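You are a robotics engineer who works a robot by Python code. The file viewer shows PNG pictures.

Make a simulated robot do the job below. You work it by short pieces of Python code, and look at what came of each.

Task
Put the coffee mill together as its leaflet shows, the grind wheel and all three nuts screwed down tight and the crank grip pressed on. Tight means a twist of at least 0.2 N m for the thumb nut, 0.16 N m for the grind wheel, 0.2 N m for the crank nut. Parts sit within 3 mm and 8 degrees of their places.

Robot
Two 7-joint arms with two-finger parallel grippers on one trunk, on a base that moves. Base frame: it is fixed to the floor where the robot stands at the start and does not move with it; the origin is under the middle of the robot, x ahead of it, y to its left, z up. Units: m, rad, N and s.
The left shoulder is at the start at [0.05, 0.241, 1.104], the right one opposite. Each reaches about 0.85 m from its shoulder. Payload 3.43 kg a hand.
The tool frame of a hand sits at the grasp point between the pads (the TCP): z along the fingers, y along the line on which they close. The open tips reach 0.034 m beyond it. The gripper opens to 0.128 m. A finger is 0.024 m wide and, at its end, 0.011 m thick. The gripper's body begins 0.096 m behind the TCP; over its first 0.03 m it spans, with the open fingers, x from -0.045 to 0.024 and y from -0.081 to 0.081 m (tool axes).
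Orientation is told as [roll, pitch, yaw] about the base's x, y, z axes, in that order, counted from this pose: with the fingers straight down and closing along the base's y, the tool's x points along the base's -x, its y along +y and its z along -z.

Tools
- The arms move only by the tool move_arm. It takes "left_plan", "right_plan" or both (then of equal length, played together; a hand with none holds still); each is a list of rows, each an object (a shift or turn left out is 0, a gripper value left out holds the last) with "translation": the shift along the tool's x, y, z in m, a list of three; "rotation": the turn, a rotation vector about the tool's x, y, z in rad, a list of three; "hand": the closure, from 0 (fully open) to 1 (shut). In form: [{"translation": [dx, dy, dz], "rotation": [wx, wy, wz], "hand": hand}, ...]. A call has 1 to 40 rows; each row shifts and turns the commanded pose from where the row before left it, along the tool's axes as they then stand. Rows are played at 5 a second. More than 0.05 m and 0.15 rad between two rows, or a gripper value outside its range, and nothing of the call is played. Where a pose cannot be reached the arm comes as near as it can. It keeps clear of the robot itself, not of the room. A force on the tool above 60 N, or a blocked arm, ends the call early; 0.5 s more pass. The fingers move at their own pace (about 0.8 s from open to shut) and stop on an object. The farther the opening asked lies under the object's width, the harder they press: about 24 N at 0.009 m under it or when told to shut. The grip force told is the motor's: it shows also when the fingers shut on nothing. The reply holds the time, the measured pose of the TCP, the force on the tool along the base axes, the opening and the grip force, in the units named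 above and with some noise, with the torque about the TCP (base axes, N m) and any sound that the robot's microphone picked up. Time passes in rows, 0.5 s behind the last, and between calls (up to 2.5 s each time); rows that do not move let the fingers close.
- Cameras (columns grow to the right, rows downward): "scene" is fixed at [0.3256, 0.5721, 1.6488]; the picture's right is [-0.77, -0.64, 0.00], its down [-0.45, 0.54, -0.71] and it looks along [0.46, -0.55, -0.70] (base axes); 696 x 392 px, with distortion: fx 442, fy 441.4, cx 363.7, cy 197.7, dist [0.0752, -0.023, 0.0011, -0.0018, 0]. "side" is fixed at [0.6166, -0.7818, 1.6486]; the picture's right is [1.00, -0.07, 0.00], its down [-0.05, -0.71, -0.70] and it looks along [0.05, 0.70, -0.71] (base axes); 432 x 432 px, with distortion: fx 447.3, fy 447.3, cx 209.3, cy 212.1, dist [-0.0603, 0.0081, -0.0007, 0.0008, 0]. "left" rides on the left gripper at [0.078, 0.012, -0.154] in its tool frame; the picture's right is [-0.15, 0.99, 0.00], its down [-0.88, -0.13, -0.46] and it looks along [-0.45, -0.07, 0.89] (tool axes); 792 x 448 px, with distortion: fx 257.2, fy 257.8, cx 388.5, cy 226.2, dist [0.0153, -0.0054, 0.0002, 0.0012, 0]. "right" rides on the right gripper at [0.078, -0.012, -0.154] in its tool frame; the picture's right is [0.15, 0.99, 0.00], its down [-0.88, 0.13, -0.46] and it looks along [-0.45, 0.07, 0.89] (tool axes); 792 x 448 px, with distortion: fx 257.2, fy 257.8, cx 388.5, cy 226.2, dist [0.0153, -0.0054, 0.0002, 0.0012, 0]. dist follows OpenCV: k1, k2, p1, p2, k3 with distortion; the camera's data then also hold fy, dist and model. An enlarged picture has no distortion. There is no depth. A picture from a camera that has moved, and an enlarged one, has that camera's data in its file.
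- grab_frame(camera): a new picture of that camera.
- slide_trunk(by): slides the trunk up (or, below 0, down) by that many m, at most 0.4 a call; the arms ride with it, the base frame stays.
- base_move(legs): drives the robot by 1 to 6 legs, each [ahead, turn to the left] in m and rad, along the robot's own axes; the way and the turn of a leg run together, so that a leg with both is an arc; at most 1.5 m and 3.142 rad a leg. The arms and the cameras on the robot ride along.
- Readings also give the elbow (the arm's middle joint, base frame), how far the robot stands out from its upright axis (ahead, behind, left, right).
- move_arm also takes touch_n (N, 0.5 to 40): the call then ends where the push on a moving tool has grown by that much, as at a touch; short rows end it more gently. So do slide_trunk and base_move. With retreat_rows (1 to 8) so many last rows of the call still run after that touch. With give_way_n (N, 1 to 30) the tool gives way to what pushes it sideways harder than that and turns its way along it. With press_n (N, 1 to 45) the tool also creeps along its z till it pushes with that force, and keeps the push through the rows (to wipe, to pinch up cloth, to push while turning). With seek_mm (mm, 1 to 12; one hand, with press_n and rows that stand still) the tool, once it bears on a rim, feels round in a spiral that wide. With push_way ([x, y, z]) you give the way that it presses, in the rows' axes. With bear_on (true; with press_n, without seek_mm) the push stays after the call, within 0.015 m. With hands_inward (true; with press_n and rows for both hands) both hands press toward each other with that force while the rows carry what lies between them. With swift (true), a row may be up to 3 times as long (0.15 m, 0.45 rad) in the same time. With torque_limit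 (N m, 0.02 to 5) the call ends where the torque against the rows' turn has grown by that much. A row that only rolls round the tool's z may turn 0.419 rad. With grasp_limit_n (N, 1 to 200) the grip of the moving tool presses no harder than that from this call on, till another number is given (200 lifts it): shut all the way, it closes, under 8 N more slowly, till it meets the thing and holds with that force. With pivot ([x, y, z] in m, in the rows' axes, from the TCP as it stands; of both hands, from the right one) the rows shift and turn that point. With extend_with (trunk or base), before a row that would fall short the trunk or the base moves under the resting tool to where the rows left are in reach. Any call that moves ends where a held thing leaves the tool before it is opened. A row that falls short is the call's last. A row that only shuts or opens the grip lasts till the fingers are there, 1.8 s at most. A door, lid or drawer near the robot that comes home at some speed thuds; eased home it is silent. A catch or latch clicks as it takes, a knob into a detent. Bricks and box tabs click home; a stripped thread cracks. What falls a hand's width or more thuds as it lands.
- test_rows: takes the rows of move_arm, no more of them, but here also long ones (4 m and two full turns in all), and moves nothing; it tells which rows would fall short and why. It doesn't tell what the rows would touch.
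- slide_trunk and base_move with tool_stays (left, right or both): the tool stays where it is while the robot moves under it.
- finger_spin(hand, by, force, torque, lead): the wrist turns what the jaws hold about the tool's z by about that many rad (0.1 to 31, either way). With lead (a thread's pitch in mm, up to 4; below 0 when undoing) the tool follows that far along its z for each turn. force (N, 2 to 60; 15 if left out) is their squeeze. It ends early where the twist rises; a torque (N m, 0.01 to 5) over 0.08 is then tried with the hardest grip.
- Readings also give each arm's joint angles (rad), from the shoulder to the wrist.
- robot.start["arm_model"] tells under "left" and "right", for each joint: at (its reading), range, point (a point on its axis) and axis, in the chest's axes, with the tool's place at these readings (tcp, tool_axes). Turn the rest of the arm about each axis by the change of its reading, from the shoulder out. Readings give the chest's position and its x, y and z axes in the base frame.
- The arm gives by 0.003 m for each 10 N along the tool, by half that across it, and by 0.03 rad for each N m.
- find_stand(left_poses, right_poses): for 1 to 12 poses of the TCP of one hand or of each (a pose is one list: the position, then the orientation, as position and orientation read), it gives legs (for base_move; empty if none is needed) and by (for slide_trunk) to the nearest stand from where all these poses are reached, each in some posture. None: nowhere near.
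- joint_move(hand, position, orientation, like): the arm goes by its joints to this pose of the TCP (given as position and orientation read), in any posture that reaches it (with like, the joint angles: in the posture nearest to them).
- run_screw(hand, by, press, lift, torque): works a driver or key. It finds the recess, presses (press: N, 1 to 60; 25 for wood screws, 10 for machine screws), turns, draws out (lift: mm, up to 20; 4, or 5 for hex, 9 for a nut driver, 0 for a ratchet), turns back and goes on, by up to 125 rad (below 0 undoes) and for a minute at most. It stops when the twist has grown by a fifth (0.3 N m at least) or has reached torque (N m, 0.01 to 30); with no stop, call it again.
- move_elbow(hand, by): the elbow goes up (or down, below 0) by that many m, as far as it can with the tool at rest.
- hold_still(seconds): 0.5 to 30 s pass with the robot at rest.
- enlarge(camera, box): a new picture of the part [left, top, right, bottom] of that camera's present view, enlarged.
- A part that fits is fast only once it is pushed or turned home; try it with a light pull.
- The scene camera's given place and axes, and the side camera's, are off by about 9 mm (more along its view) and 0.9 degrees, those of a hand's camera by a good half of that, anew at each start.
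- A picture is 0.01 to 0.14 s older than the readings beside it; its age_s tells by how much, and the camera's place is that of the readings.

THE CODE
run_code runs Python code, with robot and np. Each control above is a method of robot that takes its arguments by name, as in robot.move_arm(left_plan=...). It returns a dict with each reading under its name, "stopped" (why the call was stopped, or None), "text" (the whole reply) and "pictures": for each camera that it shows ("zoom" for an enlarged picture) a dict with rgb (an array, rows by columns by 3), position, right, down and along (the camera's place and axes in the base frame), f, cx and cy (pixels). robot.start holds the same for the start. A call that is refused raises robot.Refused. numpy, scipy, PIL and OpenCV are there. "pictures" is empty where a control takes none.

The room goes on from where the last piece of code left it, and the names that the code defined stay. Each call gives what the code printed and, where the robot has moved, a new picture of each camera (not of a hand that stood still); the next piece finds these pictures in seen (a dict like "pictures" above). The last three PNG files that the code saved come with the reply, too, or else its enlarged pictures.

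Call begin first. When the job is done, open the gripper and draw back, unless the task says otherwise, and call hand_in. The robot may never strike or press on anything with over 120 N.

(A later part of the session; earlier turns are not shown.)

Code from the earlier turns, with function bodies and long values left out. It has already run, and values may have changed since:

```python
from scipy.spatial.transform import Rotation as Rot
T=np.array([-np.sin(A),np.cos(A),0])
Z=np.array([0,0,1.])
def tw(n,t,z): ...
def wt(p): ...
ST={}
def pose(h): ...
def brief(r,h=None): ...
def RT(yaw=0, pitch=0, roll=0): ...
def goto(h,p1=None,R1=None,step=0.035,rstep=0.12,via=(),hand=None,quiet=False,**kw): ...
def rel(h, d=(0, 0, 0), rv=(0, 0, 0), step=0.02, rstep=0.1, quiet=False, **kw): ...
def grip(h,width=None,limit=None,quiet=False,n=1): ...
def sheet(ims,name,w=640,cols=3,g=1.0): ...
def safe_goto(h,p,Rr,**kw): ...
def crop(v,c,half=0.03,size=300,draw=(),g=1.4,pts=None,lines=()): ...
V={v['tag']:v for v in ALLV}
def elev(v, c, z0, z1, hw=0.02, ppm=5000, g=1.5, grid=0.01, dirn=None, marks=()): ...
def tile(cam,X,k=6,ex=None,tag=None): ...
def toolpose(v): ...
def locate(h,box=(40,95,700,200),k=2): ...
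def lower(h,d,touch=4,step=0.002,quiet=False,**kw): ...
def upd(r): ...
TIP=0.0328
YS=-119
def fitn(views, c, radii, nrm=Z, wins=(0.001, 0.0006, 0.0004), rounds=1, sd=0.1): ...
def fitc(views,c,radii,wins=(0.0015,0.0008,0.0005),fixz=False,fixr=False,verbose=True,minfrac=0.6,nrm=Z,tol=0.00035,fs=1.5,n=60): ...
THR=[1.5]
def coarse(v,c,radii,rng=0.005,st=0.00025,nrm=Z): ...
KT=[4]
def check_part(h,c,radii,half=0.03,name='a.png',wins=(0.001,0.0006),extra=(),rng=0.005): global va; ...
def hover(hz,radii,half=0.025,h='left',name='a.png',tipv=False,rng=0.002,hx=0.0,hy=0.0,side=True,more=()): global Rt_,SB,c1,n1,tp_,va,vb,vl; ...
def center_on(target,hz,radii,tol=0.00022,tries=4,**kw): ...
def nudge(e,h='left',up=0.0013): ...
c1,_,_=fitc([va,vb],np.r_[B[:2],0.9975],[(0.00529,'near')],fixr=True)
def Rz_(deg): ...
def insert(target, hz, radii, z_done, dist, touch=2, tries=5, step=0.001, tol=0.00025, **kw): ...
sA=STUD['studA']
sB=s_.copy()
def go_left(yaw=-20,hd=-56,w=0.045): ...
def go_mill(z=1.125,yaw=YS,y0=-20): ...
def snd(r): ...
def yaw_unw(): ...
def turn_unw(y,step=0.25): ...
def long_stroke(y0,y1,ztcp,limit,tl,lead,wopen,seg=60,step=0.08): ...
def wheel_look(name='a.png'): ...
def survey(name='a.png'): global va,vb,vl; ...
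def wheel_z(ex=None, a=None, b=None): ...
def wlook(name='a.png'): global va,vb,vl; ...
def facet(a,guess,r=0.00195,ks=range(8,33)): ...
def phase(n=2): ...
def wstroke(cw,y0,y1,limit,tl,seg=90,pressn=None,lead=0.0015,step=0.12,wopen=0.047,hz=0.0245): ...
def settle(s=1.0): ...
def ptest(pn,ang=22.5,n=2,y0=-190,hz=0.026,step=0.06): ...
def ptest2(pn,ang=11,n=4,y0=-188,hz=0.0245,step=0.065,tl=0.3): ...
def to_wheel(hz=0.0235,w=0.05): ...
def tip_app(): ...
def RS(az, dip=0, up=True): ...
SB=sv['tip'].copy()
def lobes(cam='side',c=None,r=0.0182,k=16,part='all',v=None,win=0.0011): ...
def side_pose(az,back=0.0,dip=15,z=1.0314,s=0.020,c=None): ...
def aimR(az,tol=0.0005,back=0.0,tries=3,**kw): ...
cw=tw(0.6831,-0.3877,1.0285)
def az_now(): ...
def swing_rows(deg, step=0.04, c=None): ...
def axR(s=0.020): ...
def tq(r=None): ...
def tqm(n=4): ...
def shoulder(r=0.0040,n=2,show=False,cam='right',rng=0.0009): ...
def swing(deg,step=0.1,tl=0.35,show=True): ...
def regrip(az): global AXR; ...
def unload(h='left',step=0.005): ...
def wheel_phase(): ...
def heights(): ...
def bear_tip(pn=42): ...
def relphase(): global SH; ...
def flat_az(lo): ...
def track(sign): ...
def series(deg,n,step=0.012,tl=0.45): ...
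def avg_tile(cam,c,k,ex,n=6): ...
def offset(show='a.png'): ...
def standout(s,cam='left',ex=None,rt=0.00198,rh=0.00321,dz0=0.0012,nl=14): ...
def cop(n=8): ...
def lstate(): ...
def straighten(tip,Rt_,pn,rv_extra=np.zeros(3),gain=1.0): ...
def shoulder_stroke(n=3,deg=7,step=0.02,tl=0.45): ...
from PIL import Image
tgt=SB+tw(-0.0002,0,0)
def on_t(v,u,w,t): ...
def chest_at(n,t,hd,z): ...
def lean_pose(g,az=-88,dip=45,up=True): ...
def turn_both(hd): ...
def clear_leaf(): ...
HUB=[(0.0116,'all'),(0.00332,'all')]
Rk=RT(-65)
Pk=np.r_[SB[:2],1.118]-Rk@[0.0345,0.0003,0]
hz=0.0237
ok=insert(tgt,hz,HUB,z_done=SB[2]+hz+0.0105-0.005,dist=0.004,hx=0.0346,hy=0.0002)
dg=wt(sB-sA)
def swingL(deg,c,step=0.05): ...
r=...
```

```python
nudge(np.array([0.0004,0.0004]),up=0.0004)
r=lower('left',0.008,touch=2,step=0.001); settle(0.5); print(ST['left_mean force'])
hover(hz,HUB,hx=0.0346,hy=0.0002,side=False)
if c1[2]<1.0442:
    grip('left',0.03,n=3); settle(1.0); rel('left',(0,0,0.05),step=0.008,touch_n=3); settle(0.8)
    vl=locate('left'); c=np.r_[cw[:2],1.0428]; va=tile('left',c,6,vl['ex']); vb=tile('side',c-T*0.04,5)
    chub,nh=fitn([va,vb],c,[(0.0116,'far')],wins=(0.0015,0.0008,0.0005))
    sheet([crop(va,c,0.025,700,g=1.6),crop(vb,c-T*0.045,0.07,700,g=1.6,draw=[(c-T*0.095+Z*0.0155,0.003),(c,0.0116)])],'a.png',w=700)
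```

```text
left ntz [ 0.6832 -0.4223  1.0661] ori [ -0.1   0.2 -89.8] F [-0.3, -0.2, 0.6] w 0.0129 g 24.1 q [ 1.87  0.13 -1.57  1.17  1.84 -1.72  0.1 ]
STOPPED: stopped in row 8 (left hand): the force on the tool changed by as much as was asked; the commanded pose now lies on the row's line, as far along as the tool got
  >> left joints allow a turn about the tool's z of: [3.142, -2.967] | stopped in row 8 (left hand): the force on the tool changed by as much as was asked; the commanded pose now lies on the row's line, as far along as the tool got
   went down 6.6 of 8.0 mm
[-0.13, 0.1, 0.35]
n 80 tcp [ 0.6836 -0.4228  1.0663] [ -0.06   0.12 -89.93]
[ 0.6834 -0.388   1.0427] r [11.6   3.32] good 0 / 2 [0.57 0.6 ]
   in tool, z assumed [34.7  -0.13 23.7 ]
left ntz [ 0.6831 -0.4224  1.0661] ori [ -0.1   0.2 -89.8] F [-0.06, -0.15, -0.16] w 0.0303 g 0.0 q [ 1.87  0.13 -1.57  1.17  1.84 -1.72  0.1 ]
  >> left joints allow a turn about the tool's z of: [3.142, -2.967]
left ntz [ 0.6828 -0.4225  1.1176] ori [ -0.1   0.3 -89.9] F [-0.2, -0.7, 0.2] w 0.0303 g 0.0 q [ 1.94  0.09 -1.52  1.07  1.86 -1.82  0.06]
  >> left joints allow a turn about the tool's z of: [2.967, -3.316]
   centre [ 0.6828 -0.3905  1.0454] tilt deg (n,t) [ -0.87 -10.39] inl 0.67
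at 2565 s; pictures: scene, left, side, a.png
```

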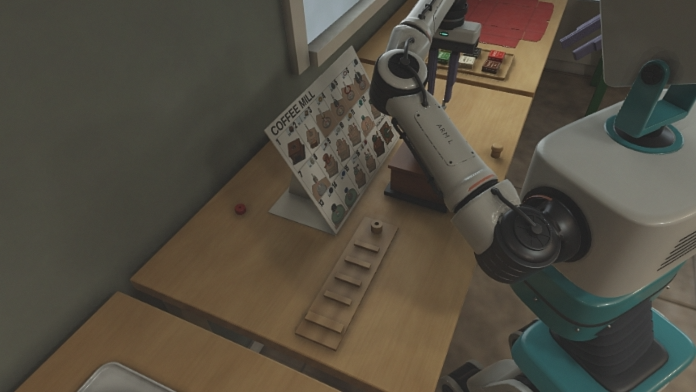

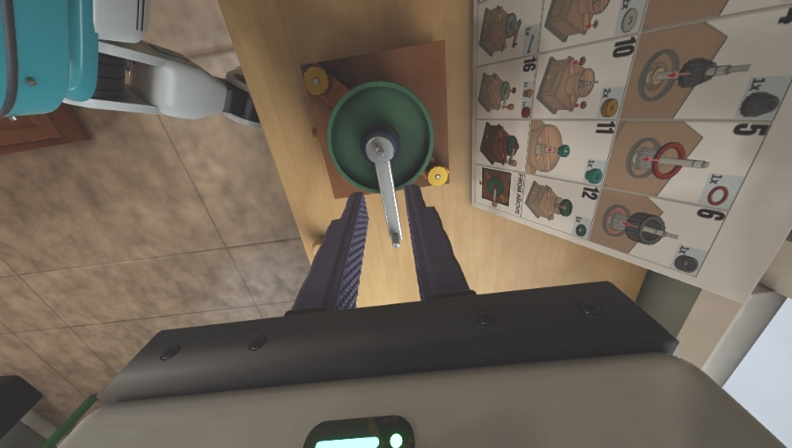

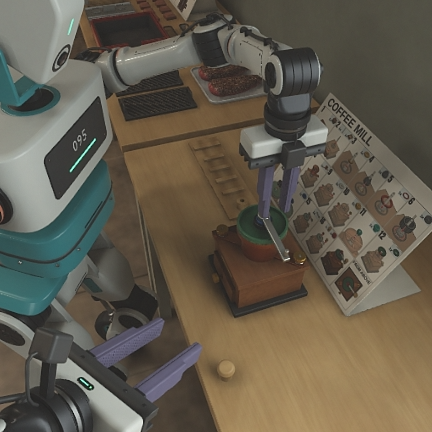

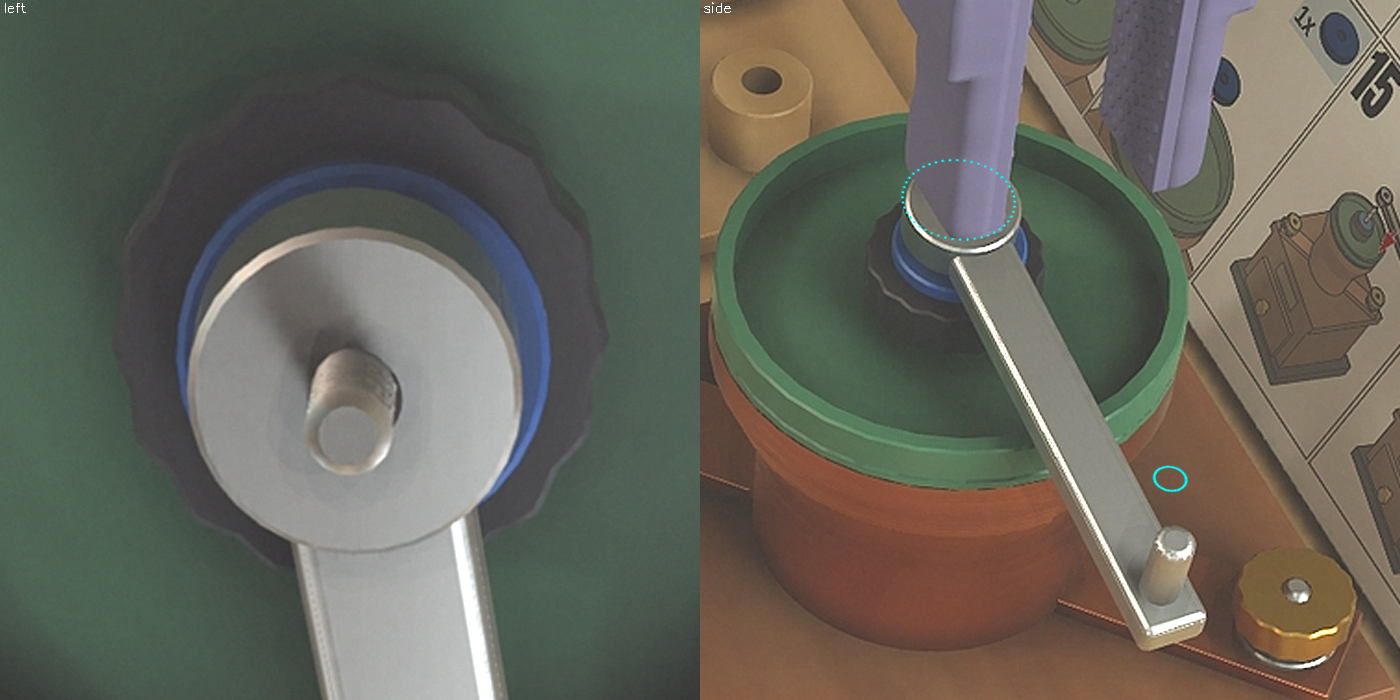

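```python
PIN=[(0.0026,'all')]
def pin_top(g,name='a.png',cams=('left','side'),rng=0.004):
    vs=[]
    for c_ in cams:
        vs.append(tile(c_,g,6,None if c_ in('side','scene') else locate(c_)['ex']))
    sheet([crop(u,g,0.02,500,g=1.3,draw=[(g,0.0026)]) for u in vs],name,w=500); return vs
g=tw(0.683,-0.484,1.046); vs=pin_top(g)
```

```text
at 2565 s; pictures: a.png
```

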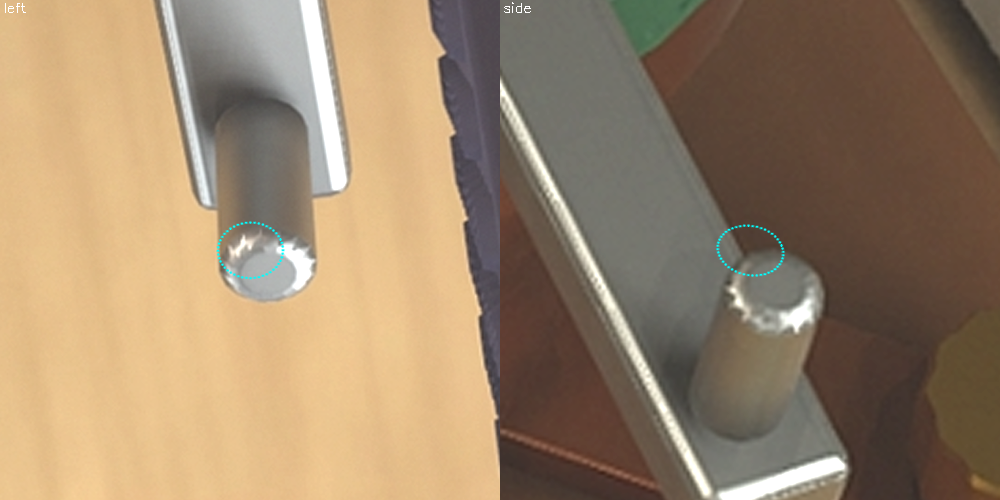

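```python
safe_goto('left',tw(0.95,0.10,0.99),RT(-20),via=[(tw(0.69,-0.40,1.135),RT(-90)),(tw(0.72,-0.26,1.13),RT(-85)),(tw(0.78,-0.10,1.10),RT(-50)),(tw(0.85,0.06,1.03),RT(-35))],hand=1-0.045/0.128)
turn_both(-56)
Pl,Rl=lean_pose(tw(1.066,-0.075,0.895),az=-86,dip=50)
safe_goto('left',Pl,Rl,via=[(tw(0.96,0.09,0.99),RT(35)),(tw(0.97,0.08,0.98),RT(88)),lean_pose(tw(1.04,-0.04,0.92),dip=50)]); settle(0.8); clear_leaf()
cn=tw(1.072,-0.102,0.856); NH=[(0.0033,'all')]
KT[0]=6; ok,dw,d=check_part('left',cn,NH,half=0.022,rng=0.006); tp_,Rt_=toolpose(va); cn=tp_+dw; print(wt(cn),'tips',wt(tp_+Rt_[:,2]*TIP)); V['n0']=va
```

```text
left ntz [0.951  0.0998 0.9885] ori [ -0.2   0.2 -19.8] F [-0.7, 0.4, 0.6] w 0.0449 g 0.1 q [ 1.89  1.35 -1.78  1.23  1.6  -1.7   0.14]
  >> left joints allow a turn about the tool's z of: [3.142, -2.793]
base [  0.26   -0.142 -56.316] None [0.584, 0.28, 0.773, 0.524]
left ntz [0.9508 0.0968 0.9867] ori [ -0.2  -0.2 -20.2] F [1.0, -0.2, -0.5] w 0.0449 g 0.0 q [ 2.04  1.96 -1.6   1.42  1.33 -1.94  0.04]
right ntz [ 0.416  -0.6611  1.1611] ori [  -0.4   59.9 -145.8] F [0.5, 0.0, 0.1] w 0.0484 g 0.1 q [ 1.36  0.8  -0.82  1.36 -0.96  1.53 -0.9 ]
left ntz [ 1.065  -0.0531  0.9201] ori [-0.5 40.  93.5] F [-1.2, 0.3, 0.0] w 0.0449 g 0.2 q [ 1.74  1.55 -2.07  0.69  2.55 -1.31  1.55]
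  >> left joints allow a turn about the tool's z of: [4.538, -1.396]
elbow [0.7582 0.1037 1.1574] wrist [1.0536 0.0984 1.1009] | axis to leaflet: forearm 0.227 hand 0.188 camera 0.136
[ 1.0734 -0.103   0.856 ] r [3.3] good 1 / 1 [1.]
   part in tool (mm) [-4.59 -5.09 81.3 ]
[ 1.0734 -0.103   0.856 ] tips [ 1.0662 -0.0757  0.896 ]
at 2584 s; pictures: scene, left, side, a.png
```

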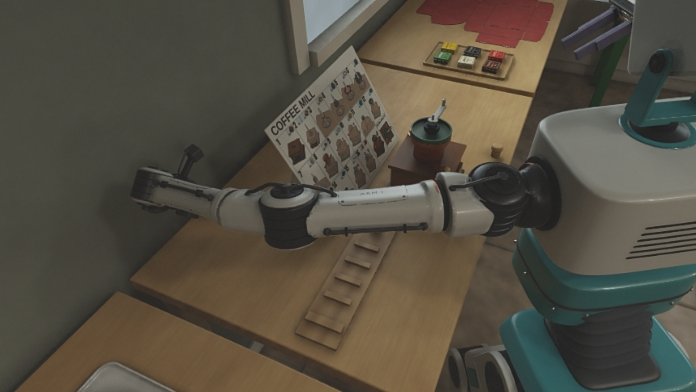

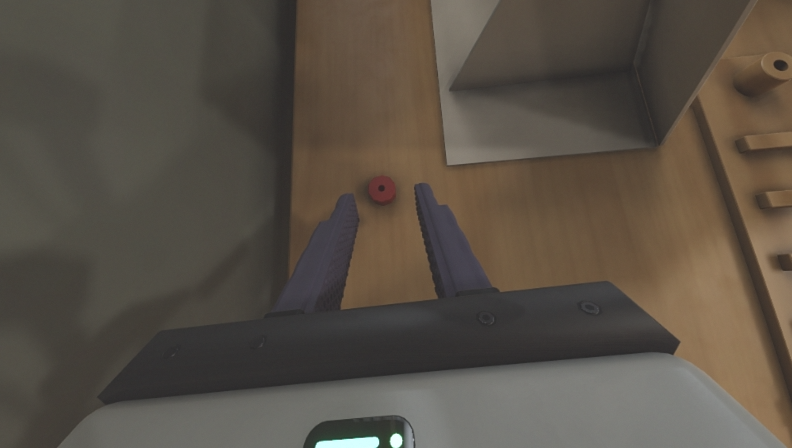

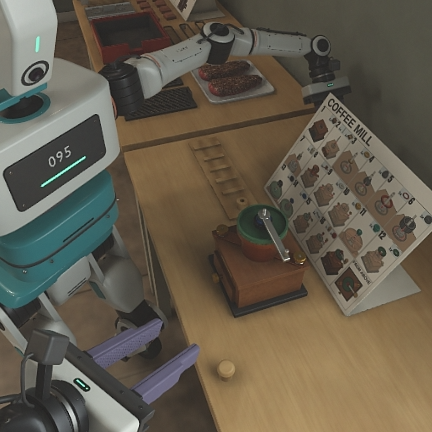

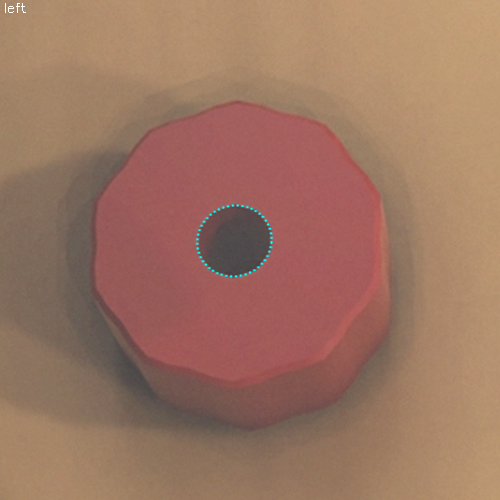

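```python
az_=-79; ad=tw(np.cos(np.radians(az_)),np.sin(np.radians(az_)),0)
g=np.r_[cn[:2],0.868]+ad*0.007-tw(0.0012,-0.0007,0.001)
Pl,Rl=lean_pose(g,az=az_,dip=50); r=safe_goto('left',Pl,Rl,step=0.008,touch_n=4); settle(0.7); clear_leaf()
if not r['stopped']:
    ok,dw,d=check_part('left',cn,NH,half=0.022,rng=0.004); p,Rc=pose('left')
    rel('left',wt(Rc[:,1]*d[1])*[1,1,0]+[0,0,-0.010],step=0.004,touch_n=3,quiet=True)
    r=lower('left',0.009,touch=2.5,step=0.0012); p,Rc=pose('left'); print('tips',wt(p+Rc[:,2]*TIP))
    if r['stopped']: rel('left',(0,0,0.001),quiet=True)
    settle(0.5); ok,dw,d=check_part('left',cn,NH,half=0.022,rng=0.004)
    if abs(d[1])<0.002:
        grip('left',None,limit=15,n=3); rel('left',(0,0,0.03),step=0.005,quiet=True); settle(0.6); brief(ST,'left')
```

```text
left ntz [ 1.0698 -0.0887  0.8926] ori [  0.1  40.  101.1] F [-0.5, -0.2, -0.2] w 0.0449 g 0.1 q [ 1.7   1.57 -2.09  0.87  2.56 -1.07  1.71]
  >> left joints allow a turn about the tool's z of: [4.712, -1.222]
elbow [0.7554 0.1062 1.1537] wrist [1.0414 0.0604 1.0738] | axis to leaflet: forearm 0.198 hand 0.178 camera 0.117
[ 1.074  -0.1029  0.856 ] r [3.3] good 1 / 1 [0.98]
   part in tool (mm) [-12.98  -2.13  36.25]
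left ntz [ 1.0715 -0.0894  0.8747] ori [  0.1  40.  101.1] F [-0.7, 0.7, 1.8] w 0.0449 g 0.0 q [ 1.62  1.53 -2.13  0.82  2.69 -1.05  1.63]
  >> left joints allow a turn about the tool's z of: [4.538, -1.396]
   went down 6.7 of 9.0 mm
tips [ 1.0755 -0.1101  0.8496]
[ 1.0742 -0.1025  0.856 ] r [3.3] good 1 / 1 [1.]
   part in tool (mm) [-1.78  0.01 21.72]
left ntz [ 1.0703 -0.0905  0.8734] ori [  0.2  40.  101.2] F [-0.2, 0.06, 2.82] w 0.0261 g 13.9 q [ 1.62  1.53 -2.13  0.82  2.69 -1.05  1.63]
  >> left joints allow a turn about the tool's z of: [4.538, -1.396]
left ntz [ 1.0721 -0.0909  0.9026] ori [  0.3  40.  101.3] F [0.04, -0.12, -0.22] w 0.0261 g 14.1 q [ 1.7   1.57 -2.04  0.86  2.51 -1.1   1.74]
at 2596 s; pictures: scene, left, side, a.png
```

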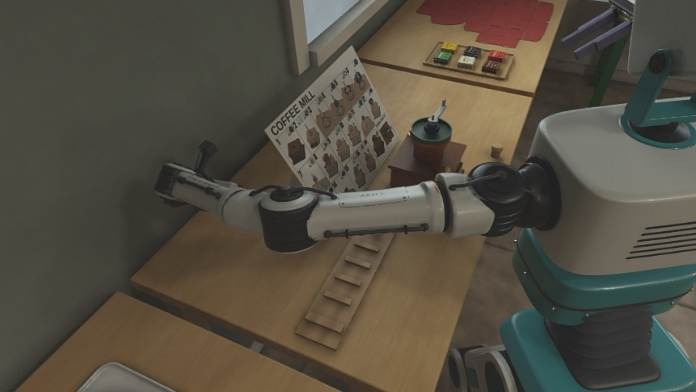

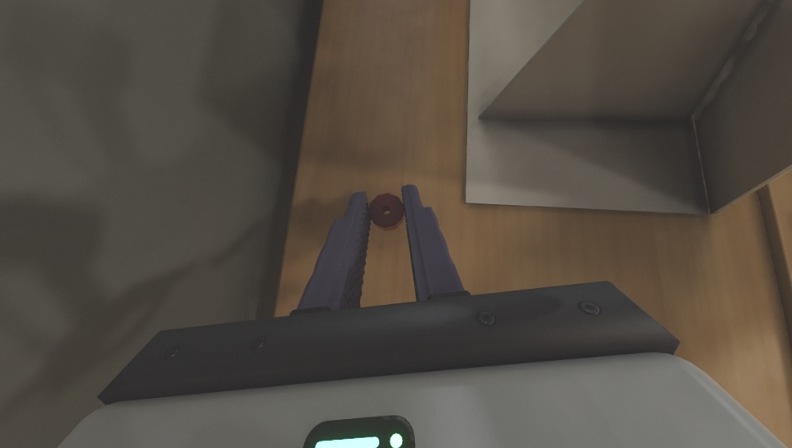

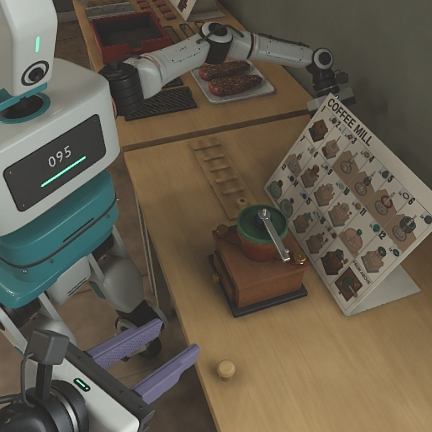

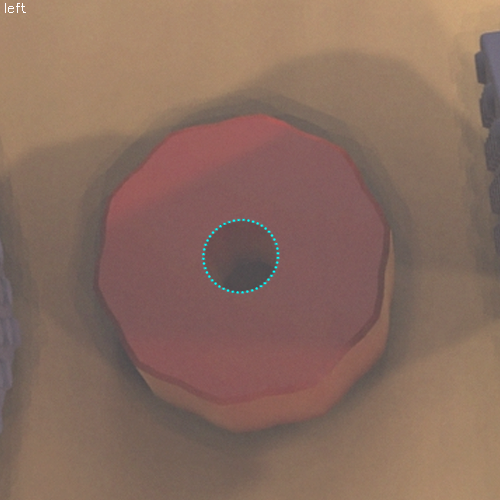

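```python
p,Rc=pose('left')
safe_goto('left',tw(0.90,0.045,0.895),RS(-90,50),via=[(tw(1.05,0.0,0.905),Rc)],step=0.02); settle(0.5)
rel('left',(0,0,-0.013),step=0.004,touch_n=2.5,quiet=True)
r=lower('left',0.012,touch=2,step=0.0012); settle(0.5); print(ST['left_mean force'])
if r['stopped']:
    grip('left',0.042,n=2); p,Rc=pose('left'); cn=np.r_[(p+Rc@[-0.0018,0,0.0217])[:2],0.856]; rel('left',(0,0.0,0.045),step=0.008)
    safe_goto('left',cn+Z*0.07,RT(-20),via=[(tw(0.90,0.03,0.96),RT(85))],hand=1-0.042/0.128); settle(0.8)
    ok,dw,d=check_part('left',cn,NH,half=0.022,rng=0.006); tp_,Rt_=toolpose(va); cn=tp_+dw; print(wt(cn)); V['n1']=va
```

```text
left ntz [0.8978 0.0448 0.8963] ori [ 0.3 40.  90.4] F [-0.5, -0.8, -0.7] w 0.0261 g 13.9 q [ 1.58  2.21 -1.85  1.43  2.34 -1.24  1.55]
  >> left joints allow a turn about the tool's z of: [4.712, -1.745]
left ntz [0.8998 0.0447 0.8742] ori [ 0.2 40.  90.3] F [-0.5, -0.4, 0.7] w 0.0261 g 14.1 q [ 1.61  2.19 -1.93  1.4   2.34 -1.2   1.51]
STOPPED: stopped in row 11 (left hand): the force on the tool changed by as much as was asked; the commanded pose now lies on the row's line, as far along as the tool got
  >> left joints allow a turn about the tool's z of: [4.712, -1.745] | stopped in row 11 (left hand): the force on the tool changed by as much as was asked; the commanded pose now lies on the row's line, as far along as the tool got
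   went down 7.0 of 12.0 mm
[0.17, 0.13, 0.07]
left ntz [0.8999 0.0447 0.8742] ori [ 0.2 40.  90.3] F [0.27, 0.08, -0.07] w 0.0423 g 0.0 q [ 1.61  2.19 -1.93  1.4   2.34 -1.2   1.51]
  >> left joints allow a turn about the tool's z of: [4.712, -1.745]
left ntz [0.899  0.0449 0.919 ] ori [ 0.2 40.  90.3] F [0.6, 0.4, -0.1] w 0.0423 g 0.0 q [ 1.54  2.22 -1.77  1.45  2.34 -1.27  1.59]
  >> left joints allow a turn about the tool's z of: [4.712, -1.745]
left ntz [0.9003 0.0311 0.9274] ori [  0.   -0.1 -19.9] F [0.4, -0.6, -0.6] w 0.0423 g 0.1 q [ 1.14  2.06 -1.35  1.76  1.74 -1.37  0.34]
  >> left joints allow a turn about the tool's z of: [3.316, -2.618]
[0.9    0.0336 0.856 ] r [3.3] good 1 / 1 [1.]
   part in tool (mm) [ 1.33 -0.85 70.48]
[0.9    0.0336 0.856 ]
at 2615 s; pictures: scene, left, side, a.png
```

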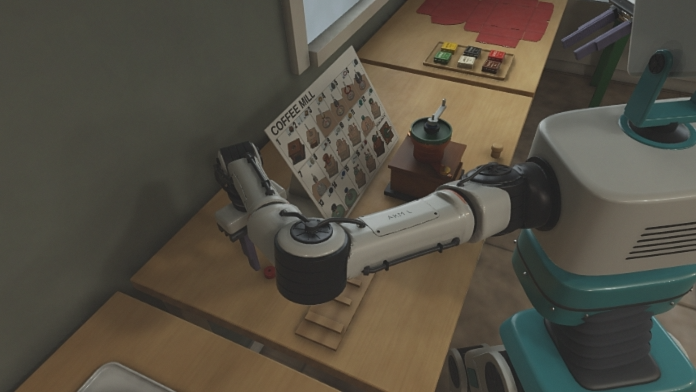

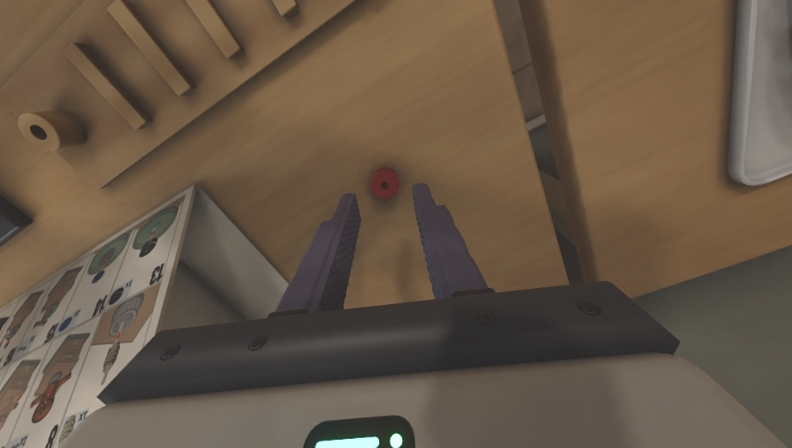

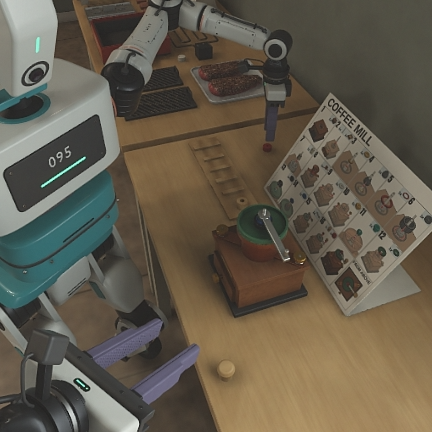

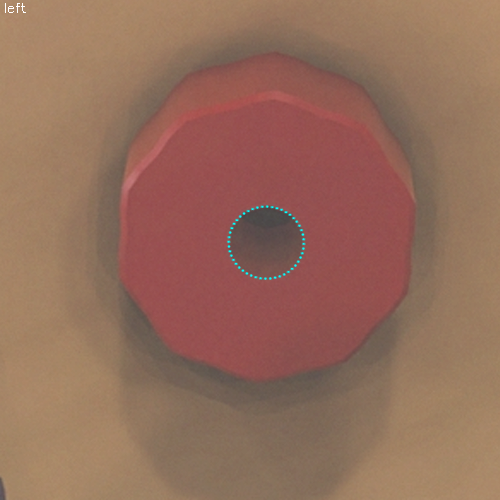

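```python
rel('left',(wt(dw)[0],wt(dw)[1],0),quiet=True)
r=rel('left',(0,0,0.8455+TIP-pose('left')[0][2]),step=0.005,touch_n=3,quiet=True); settle(0.6)
def nut_look(c,k=6,name=None):
    a=tile('left',c,k); c0=coarse(a,c,NH,0.003); c_,_,g=fitc([a],c0,NH,wins=(0.001,0.0006),fixz=True,fixr=True,verbose=False)
    tp_,Rt_=toolpose(a); return c_,Rt_.T@(c_-tp_),lobes(v=a,c=c_,r=0.0129,k=10,part='far',win=0.0011),a
out=[]
for y in (-20,-29,-38,-47,-56,-65):
    p,Rc=pose('left'); goto('left',p,RT(y),quiet=True); settle(0.5)
    c_,d,l0,a=nut_look(cn)
    if np.hypot(d[0],d[1])>0.0007: p,Rc=pose('left'); nudge(wt(Rc@[d[0],d[1],0]))
    grip('left',None,limit=10,n=2,quiet=True); w=ST['left_width']; c_,d,l1,a=nut_look(c_); cn=c_
    print(y,'w',w,'lobes',l0,l1,'in tool',np.round(d*1000,1),ST['left_mean force']); grip('left',0.036,n=1,quiet=True)
sheet([crop(a,cn,0.022,600,g=1.8),crop(tile('side',cn,6),cn,0.03,600,g=1.8)],'a.png',w=600)
```

```text
-20 w 0.0248 lobes (3.5, 0.28) (7.5, 0.28) in tool [-0.4  0.2 23.6] [-0.04, 0.11, 0.07]
-29 w 0.0254 lobes (3.4, 0.3) (2.8, 0.28) in tool [ 0.1  0.3 22.3] [-0.15, 0.12, 0.06]
-38 w 0.0261 lobes (2.2, 0.28) (1.5, 0.3) in tool [ 0.9  0.3 22.4] [0.0, 0.18, 0.01]
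-47 w 0.026 lobes (3.0, 0.24) (2.0, 0.16) in tool [-0.6  0.2 23.1] [0.14, -0.18, -0.02]
-56 w 0.0256 lobes (2.9, 0.24) (5.9, 0.2) in tool [ 0.   0.3 21.5] [-0.04, 0.09, 0.04]
-65 w 0.0245 lobes (3.3, 0.26) (3.2, 0.35) in tool [-0.2  0.4 21.6] [0.16, -0.11, -0.05]
at 2648 s; pictures: scene, left, side, a.png
```

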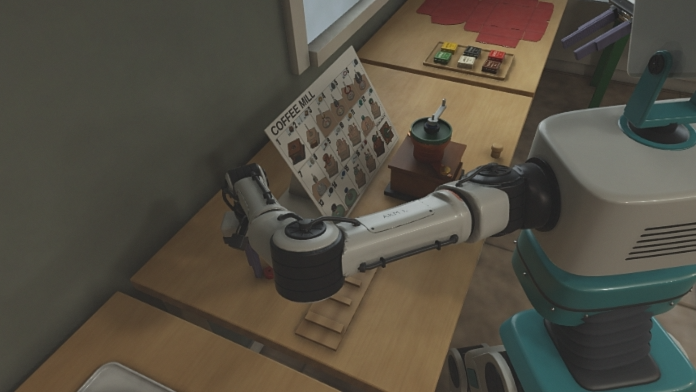

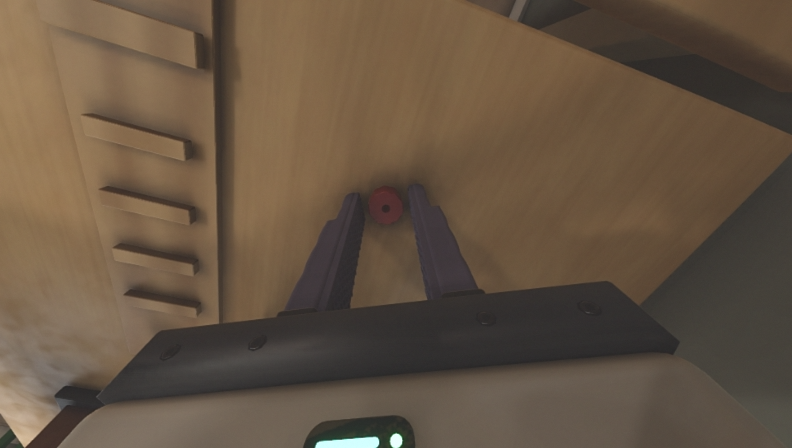

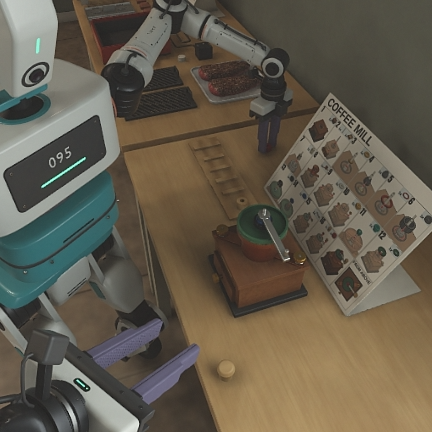

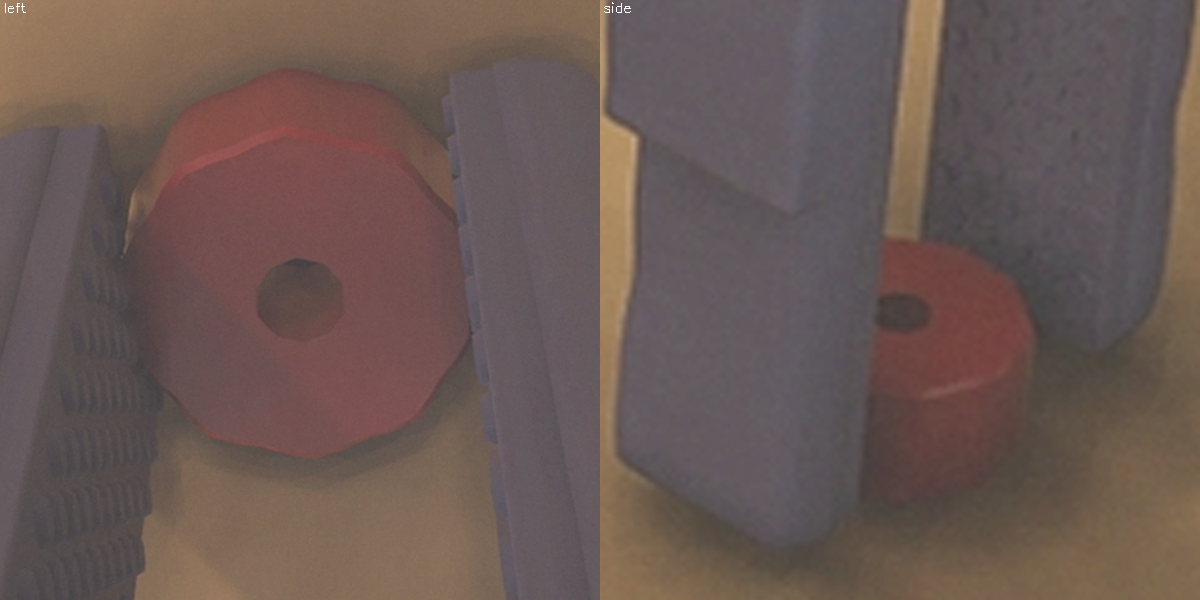

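```python
rel('left',(0,0,0.0012),quiet=True); settle(0.5)
grip('left',None,limit=18,n=2); rel('left',(0,0,0.03),step=0.005,quiet=True); settle(0.6)
p,Rc=pose('left'); c_,d,l1,a=nut_look(toolpose(tile('left',p,6))[0]+Rc@[0,0,0.0225]); print(d,l1)
safe_goto('left',tw(0.93,0.08,1.0),RT(-65),quiet=True)
turn_both(-35)
safe_goto('left',np.r_[SB[:2],1.125],RT(YS),via=[(tw(0.84,0.04,1.07),RT(-70)),(tw(0.75,-0.12,1.125),RT(-80)),(tw(0.71,-0.28,1.13),RT(-100))]); settle(0.9)
hover(0.0225,NH,tipv=True); print('tip',wt(SB),'nut',wt(c1))
```

```text
left ntz [0.8987 0.0323 0.88  ] ori [  0.3   0.1 -64.7] F [0.08, 0.02, -0.16] w 0.0242 g 15.9 q [ 1.14  2.03 -1.49  1.76  1.7  -1.23 -0.43]
  >> left joints allow a turn about the tool's z of: [2.443, -3.491]
[0.0002 0.0004 0.0225] (3.3, 0.23)
base [  0.258  -0.143 -35.002] None [0.477, 0.28, 0.639, 0.607]
left ntz [0.9328 0.0796 1.0007] ori [ -0.2   0.1 -65.1] F [-0.5, 0.2, 0.2] w 0.0242 g 15.9 q [ 1.19  1.32 -0.83  1.35  1.39 -1.91 -0.56]
right ntz [ 0.4137 -0.6605  1.1616] ori [  -0.3   59.9 -145.6] F [-0.7, 0.4, -0.2] w 0.0484 g 0.0 q [ 1.06  1.55 -0.67  1.7  -0.65  1.36 -0.97]
left ntz [ 0.6829 -0.3882  1.1244] ori [   0.     0.  -118.9] F [0.2, -0.3, 0.4] w 0.0242 g 16.5 q [ 1.97  0.21 -1.53  1.24  1.91 -1.81 -0.39]
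  >> left joints allow a turn about the tool's z of: [2.618, -3.84]
n 45 tcp [ 0.6833 -0.388   1.1249] [  -0.     -0.05 -118.82]
[ 0.6837 -0.3881  1.1024] r [3.3] good 1 / 1 [0.9]
   in tool, z assumed [ 0.12  0.38 22.5 ]
[ 0.6826 -0.3895  1.0984] r [3.3] good 1 / 1 [0.92]
   in tool, two views [-1.65  0.09 26.53]
[ 0.6826 -0.3904  1.0625] r [1.95] good 0 / 1 [0.17]
tip [ 0.6834 -0.3879  1.0591] nut [ 0.6826 -0.3895  1.0984]
at 2667 s; pictures: scene, left, side, a.png
```

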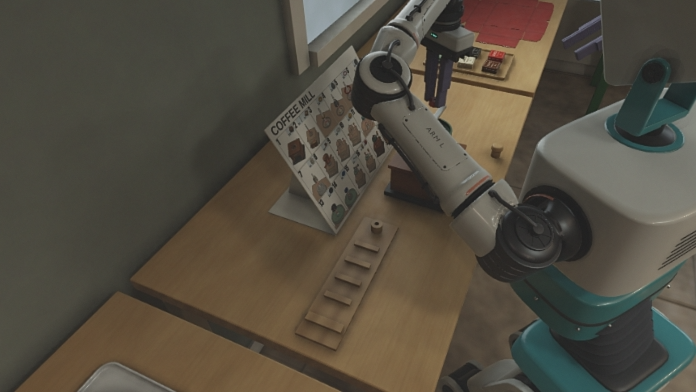

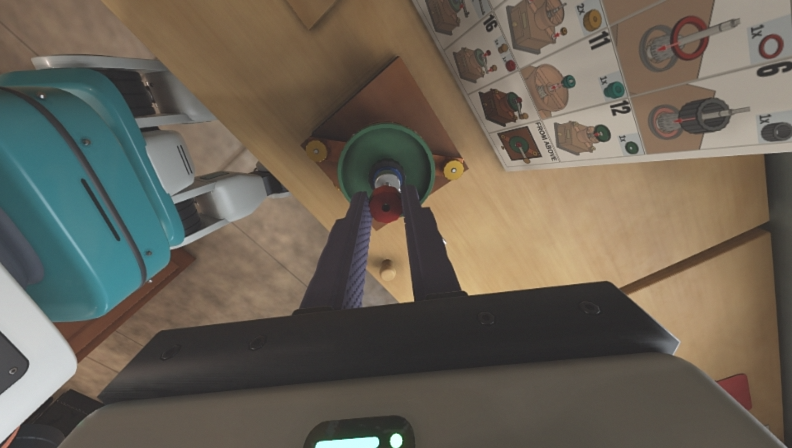

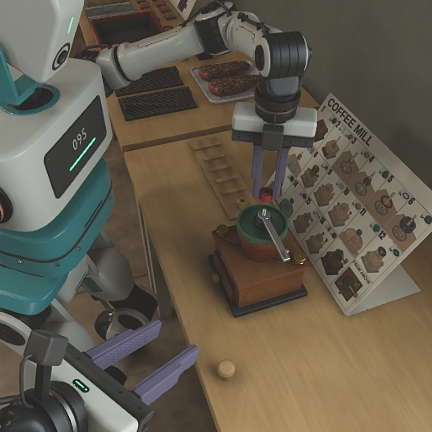

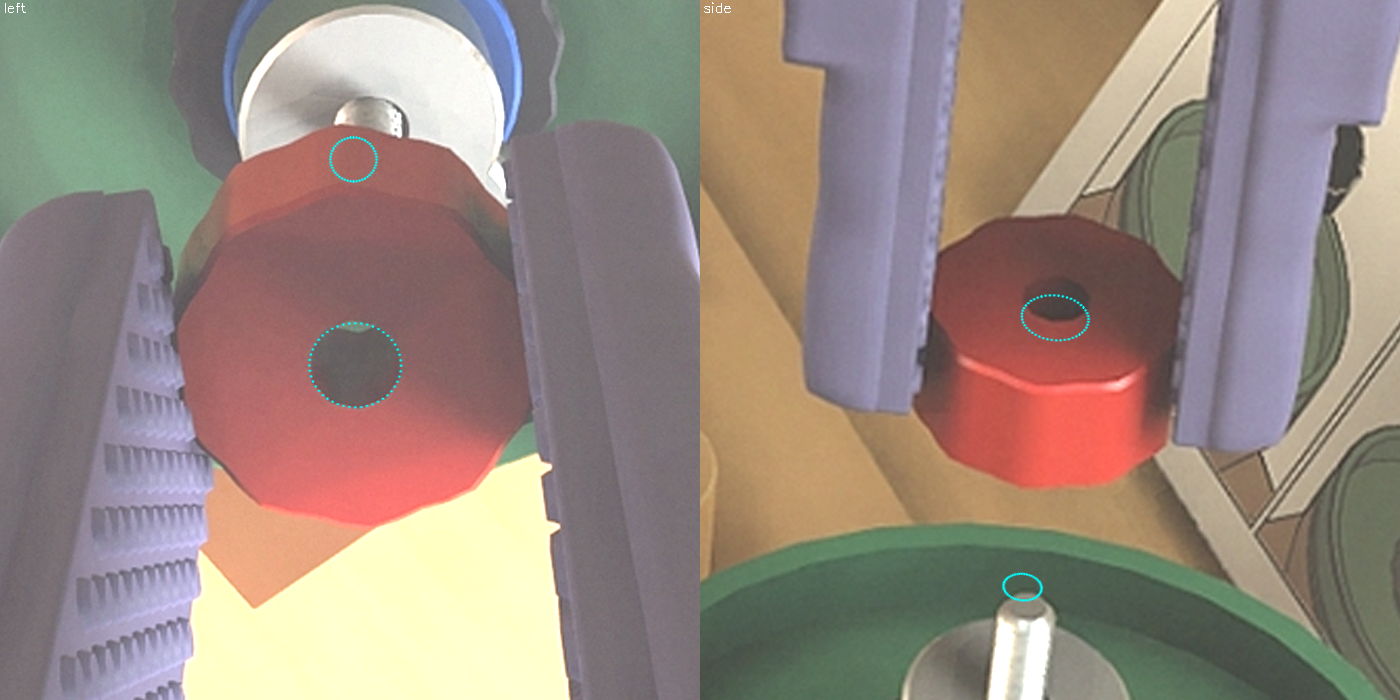

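```python
p,Rc=pose('left'); rel('left',wt(-Rc[:,0]*0.014),quiet=True); settle(0.7)
def tip_now(g,name='a.png',cams=('left','side')):
    vs=[tile(c_,g,6,None if c_=='side' else locate(c_)['ex']) for c_ in cams]
    c0=coarse(vs[-1],g,[(0.00195,'all')],0.003); c_,_,gd=fitc(vs,c0,[(0.00195,'all')],wins=(0.0008,0.0005,0.0004),minfrac=0.4,fixr=True,tol=0.0002)
    sheet([crop(u,g,0.018,600,g=1.4,draw=[(c_,0.00195)]) for u in vs],name,w=600); return c_
TP1=tip_now(SB+tw(-0.0003,-0.0022,0))
vl=locate('left'); tp_,Rt_=toolpose(vl); c=tp_+Rt_@[0,0.0003,0.0225]; va=tile('left',c,6,vl['ex']); vb=tile('side',c,6)
THR[0]=1.5; c_,_,_=fitc([va,vb],c,NH,wins=(0.001,0.0006,0.0004),fixr=True); THR[0]=2.5; print('nut top in tool',np.round(Rt_.T@(c_-tp_)*1000,2))
Image.fromarray(np.hstack([elev(vb,c_,c_[2]-0.035,c_[2]+0.012,hw=0.03,ppm=12000,grid=0.005)])).save('b.png')
```

```text
[ 0.6802 -0.3933  1.0588] r [1.95] good 1 / 2 [0.25 0.63]
[ 0.6765 -0.4017  1.1002] r [3.3] good 2 / 2 [1. 1.]
nut top in tool [-0.83  0.14 24.64]
at 2668 s; pictures: scene, left, side, a.png, b.png
```

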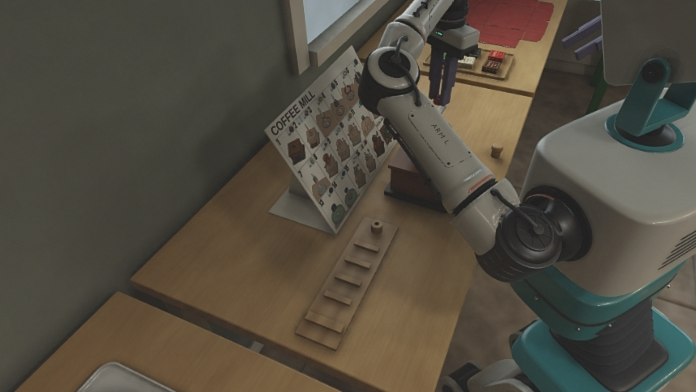

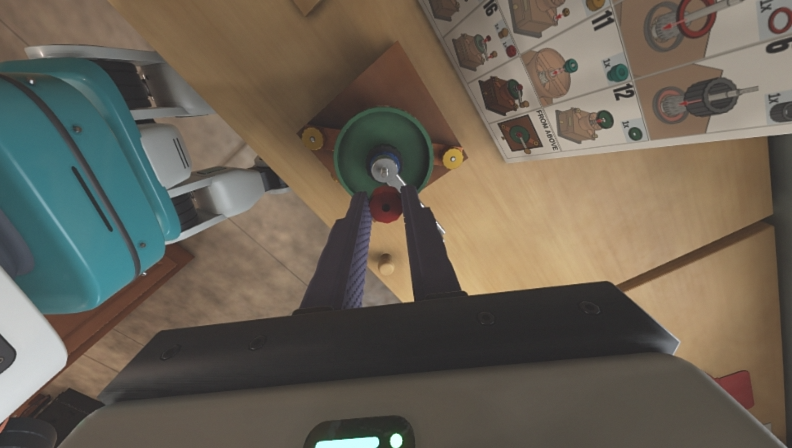

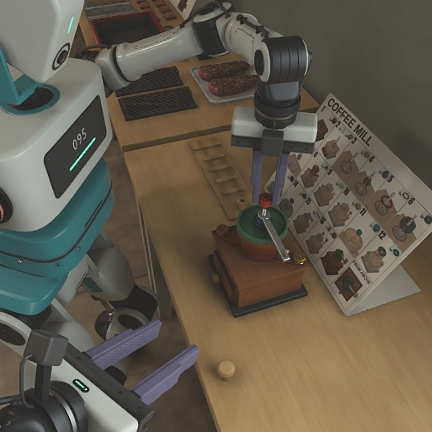

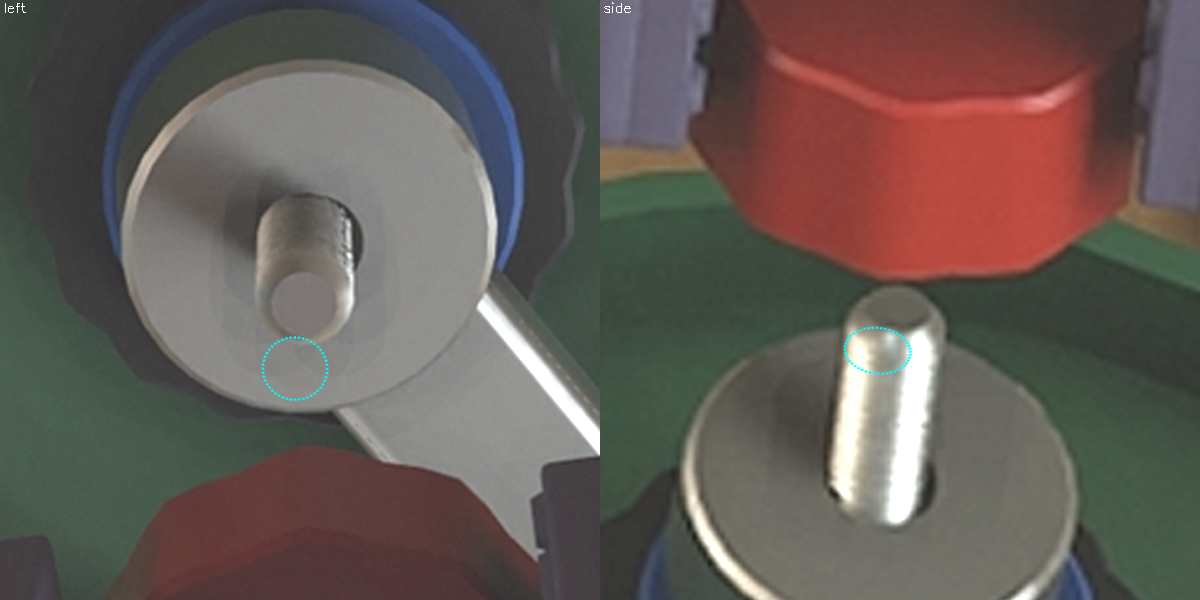

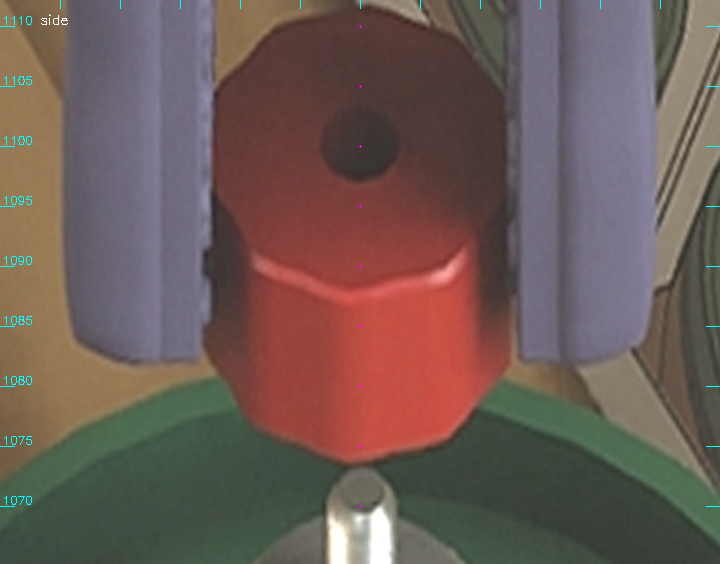

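```python
def tip_now(g,name='a.png',cams=('left','side'),rng=0.001):
    vs=[tile(c_,g,6,None if c_=='side' else locate(c_)['ex']) for c_ in cams]
    th=THR[0]; THR[0]=1.5
    c0=coarse(vs[0],g,[(0.00195,'all')],rng); c_,_,gd=fitc(vs,c0,[(0.00195,'all')],wins=(0.0005,0.0004),minfrac=0.4,fixr=True,tol=0.0002,fixz=True); THR[0]=th
    sheet([crop(u,g,0.018,600,g=1.4,draw=[(c_,0.00195)]) for u in vs],name,w=600); return c_
TP1=tip_now(SB+tw(-0.0003,-0.0022,0),name='b.png')
hz=0.0246; p,Rc=pose('left')
goto('left',p+(np.r_[TP1[:2],TP1[2]+0.014+0.004]-c_),Rc,step=0.005,touch_n=2,quiet=True); settle(0.7)
THR[0]=1.5; center_on(TP1,hz,NH,hx=-0.0008,hy=0.0001,rng=0.001)
```

```text
[ 0.683  -0.3905  1.0591] r [1.95] good 1 / 2 [0.78 0.27]
n 46 tcp [ 0.6834 -0.3897  1.1016] [   0.     -0.04 -118.8 ]
[ 0.6831 -0.3905  1.077 ] r [3.3] good 1 / 1 [0.92]
   in tool, z assumed [-0.83  0.22 24.6 ]
[ 0.683  -0.3905  1.0769] r [3.3] good 2 / 2 [0.92 1.  ]
   in tool, two views [-0.88  0.13 24.73]
err [ -0.04  -0.03 -17.81]
at 2671 s; pictures: scene, left, side, b.png, a.png
```

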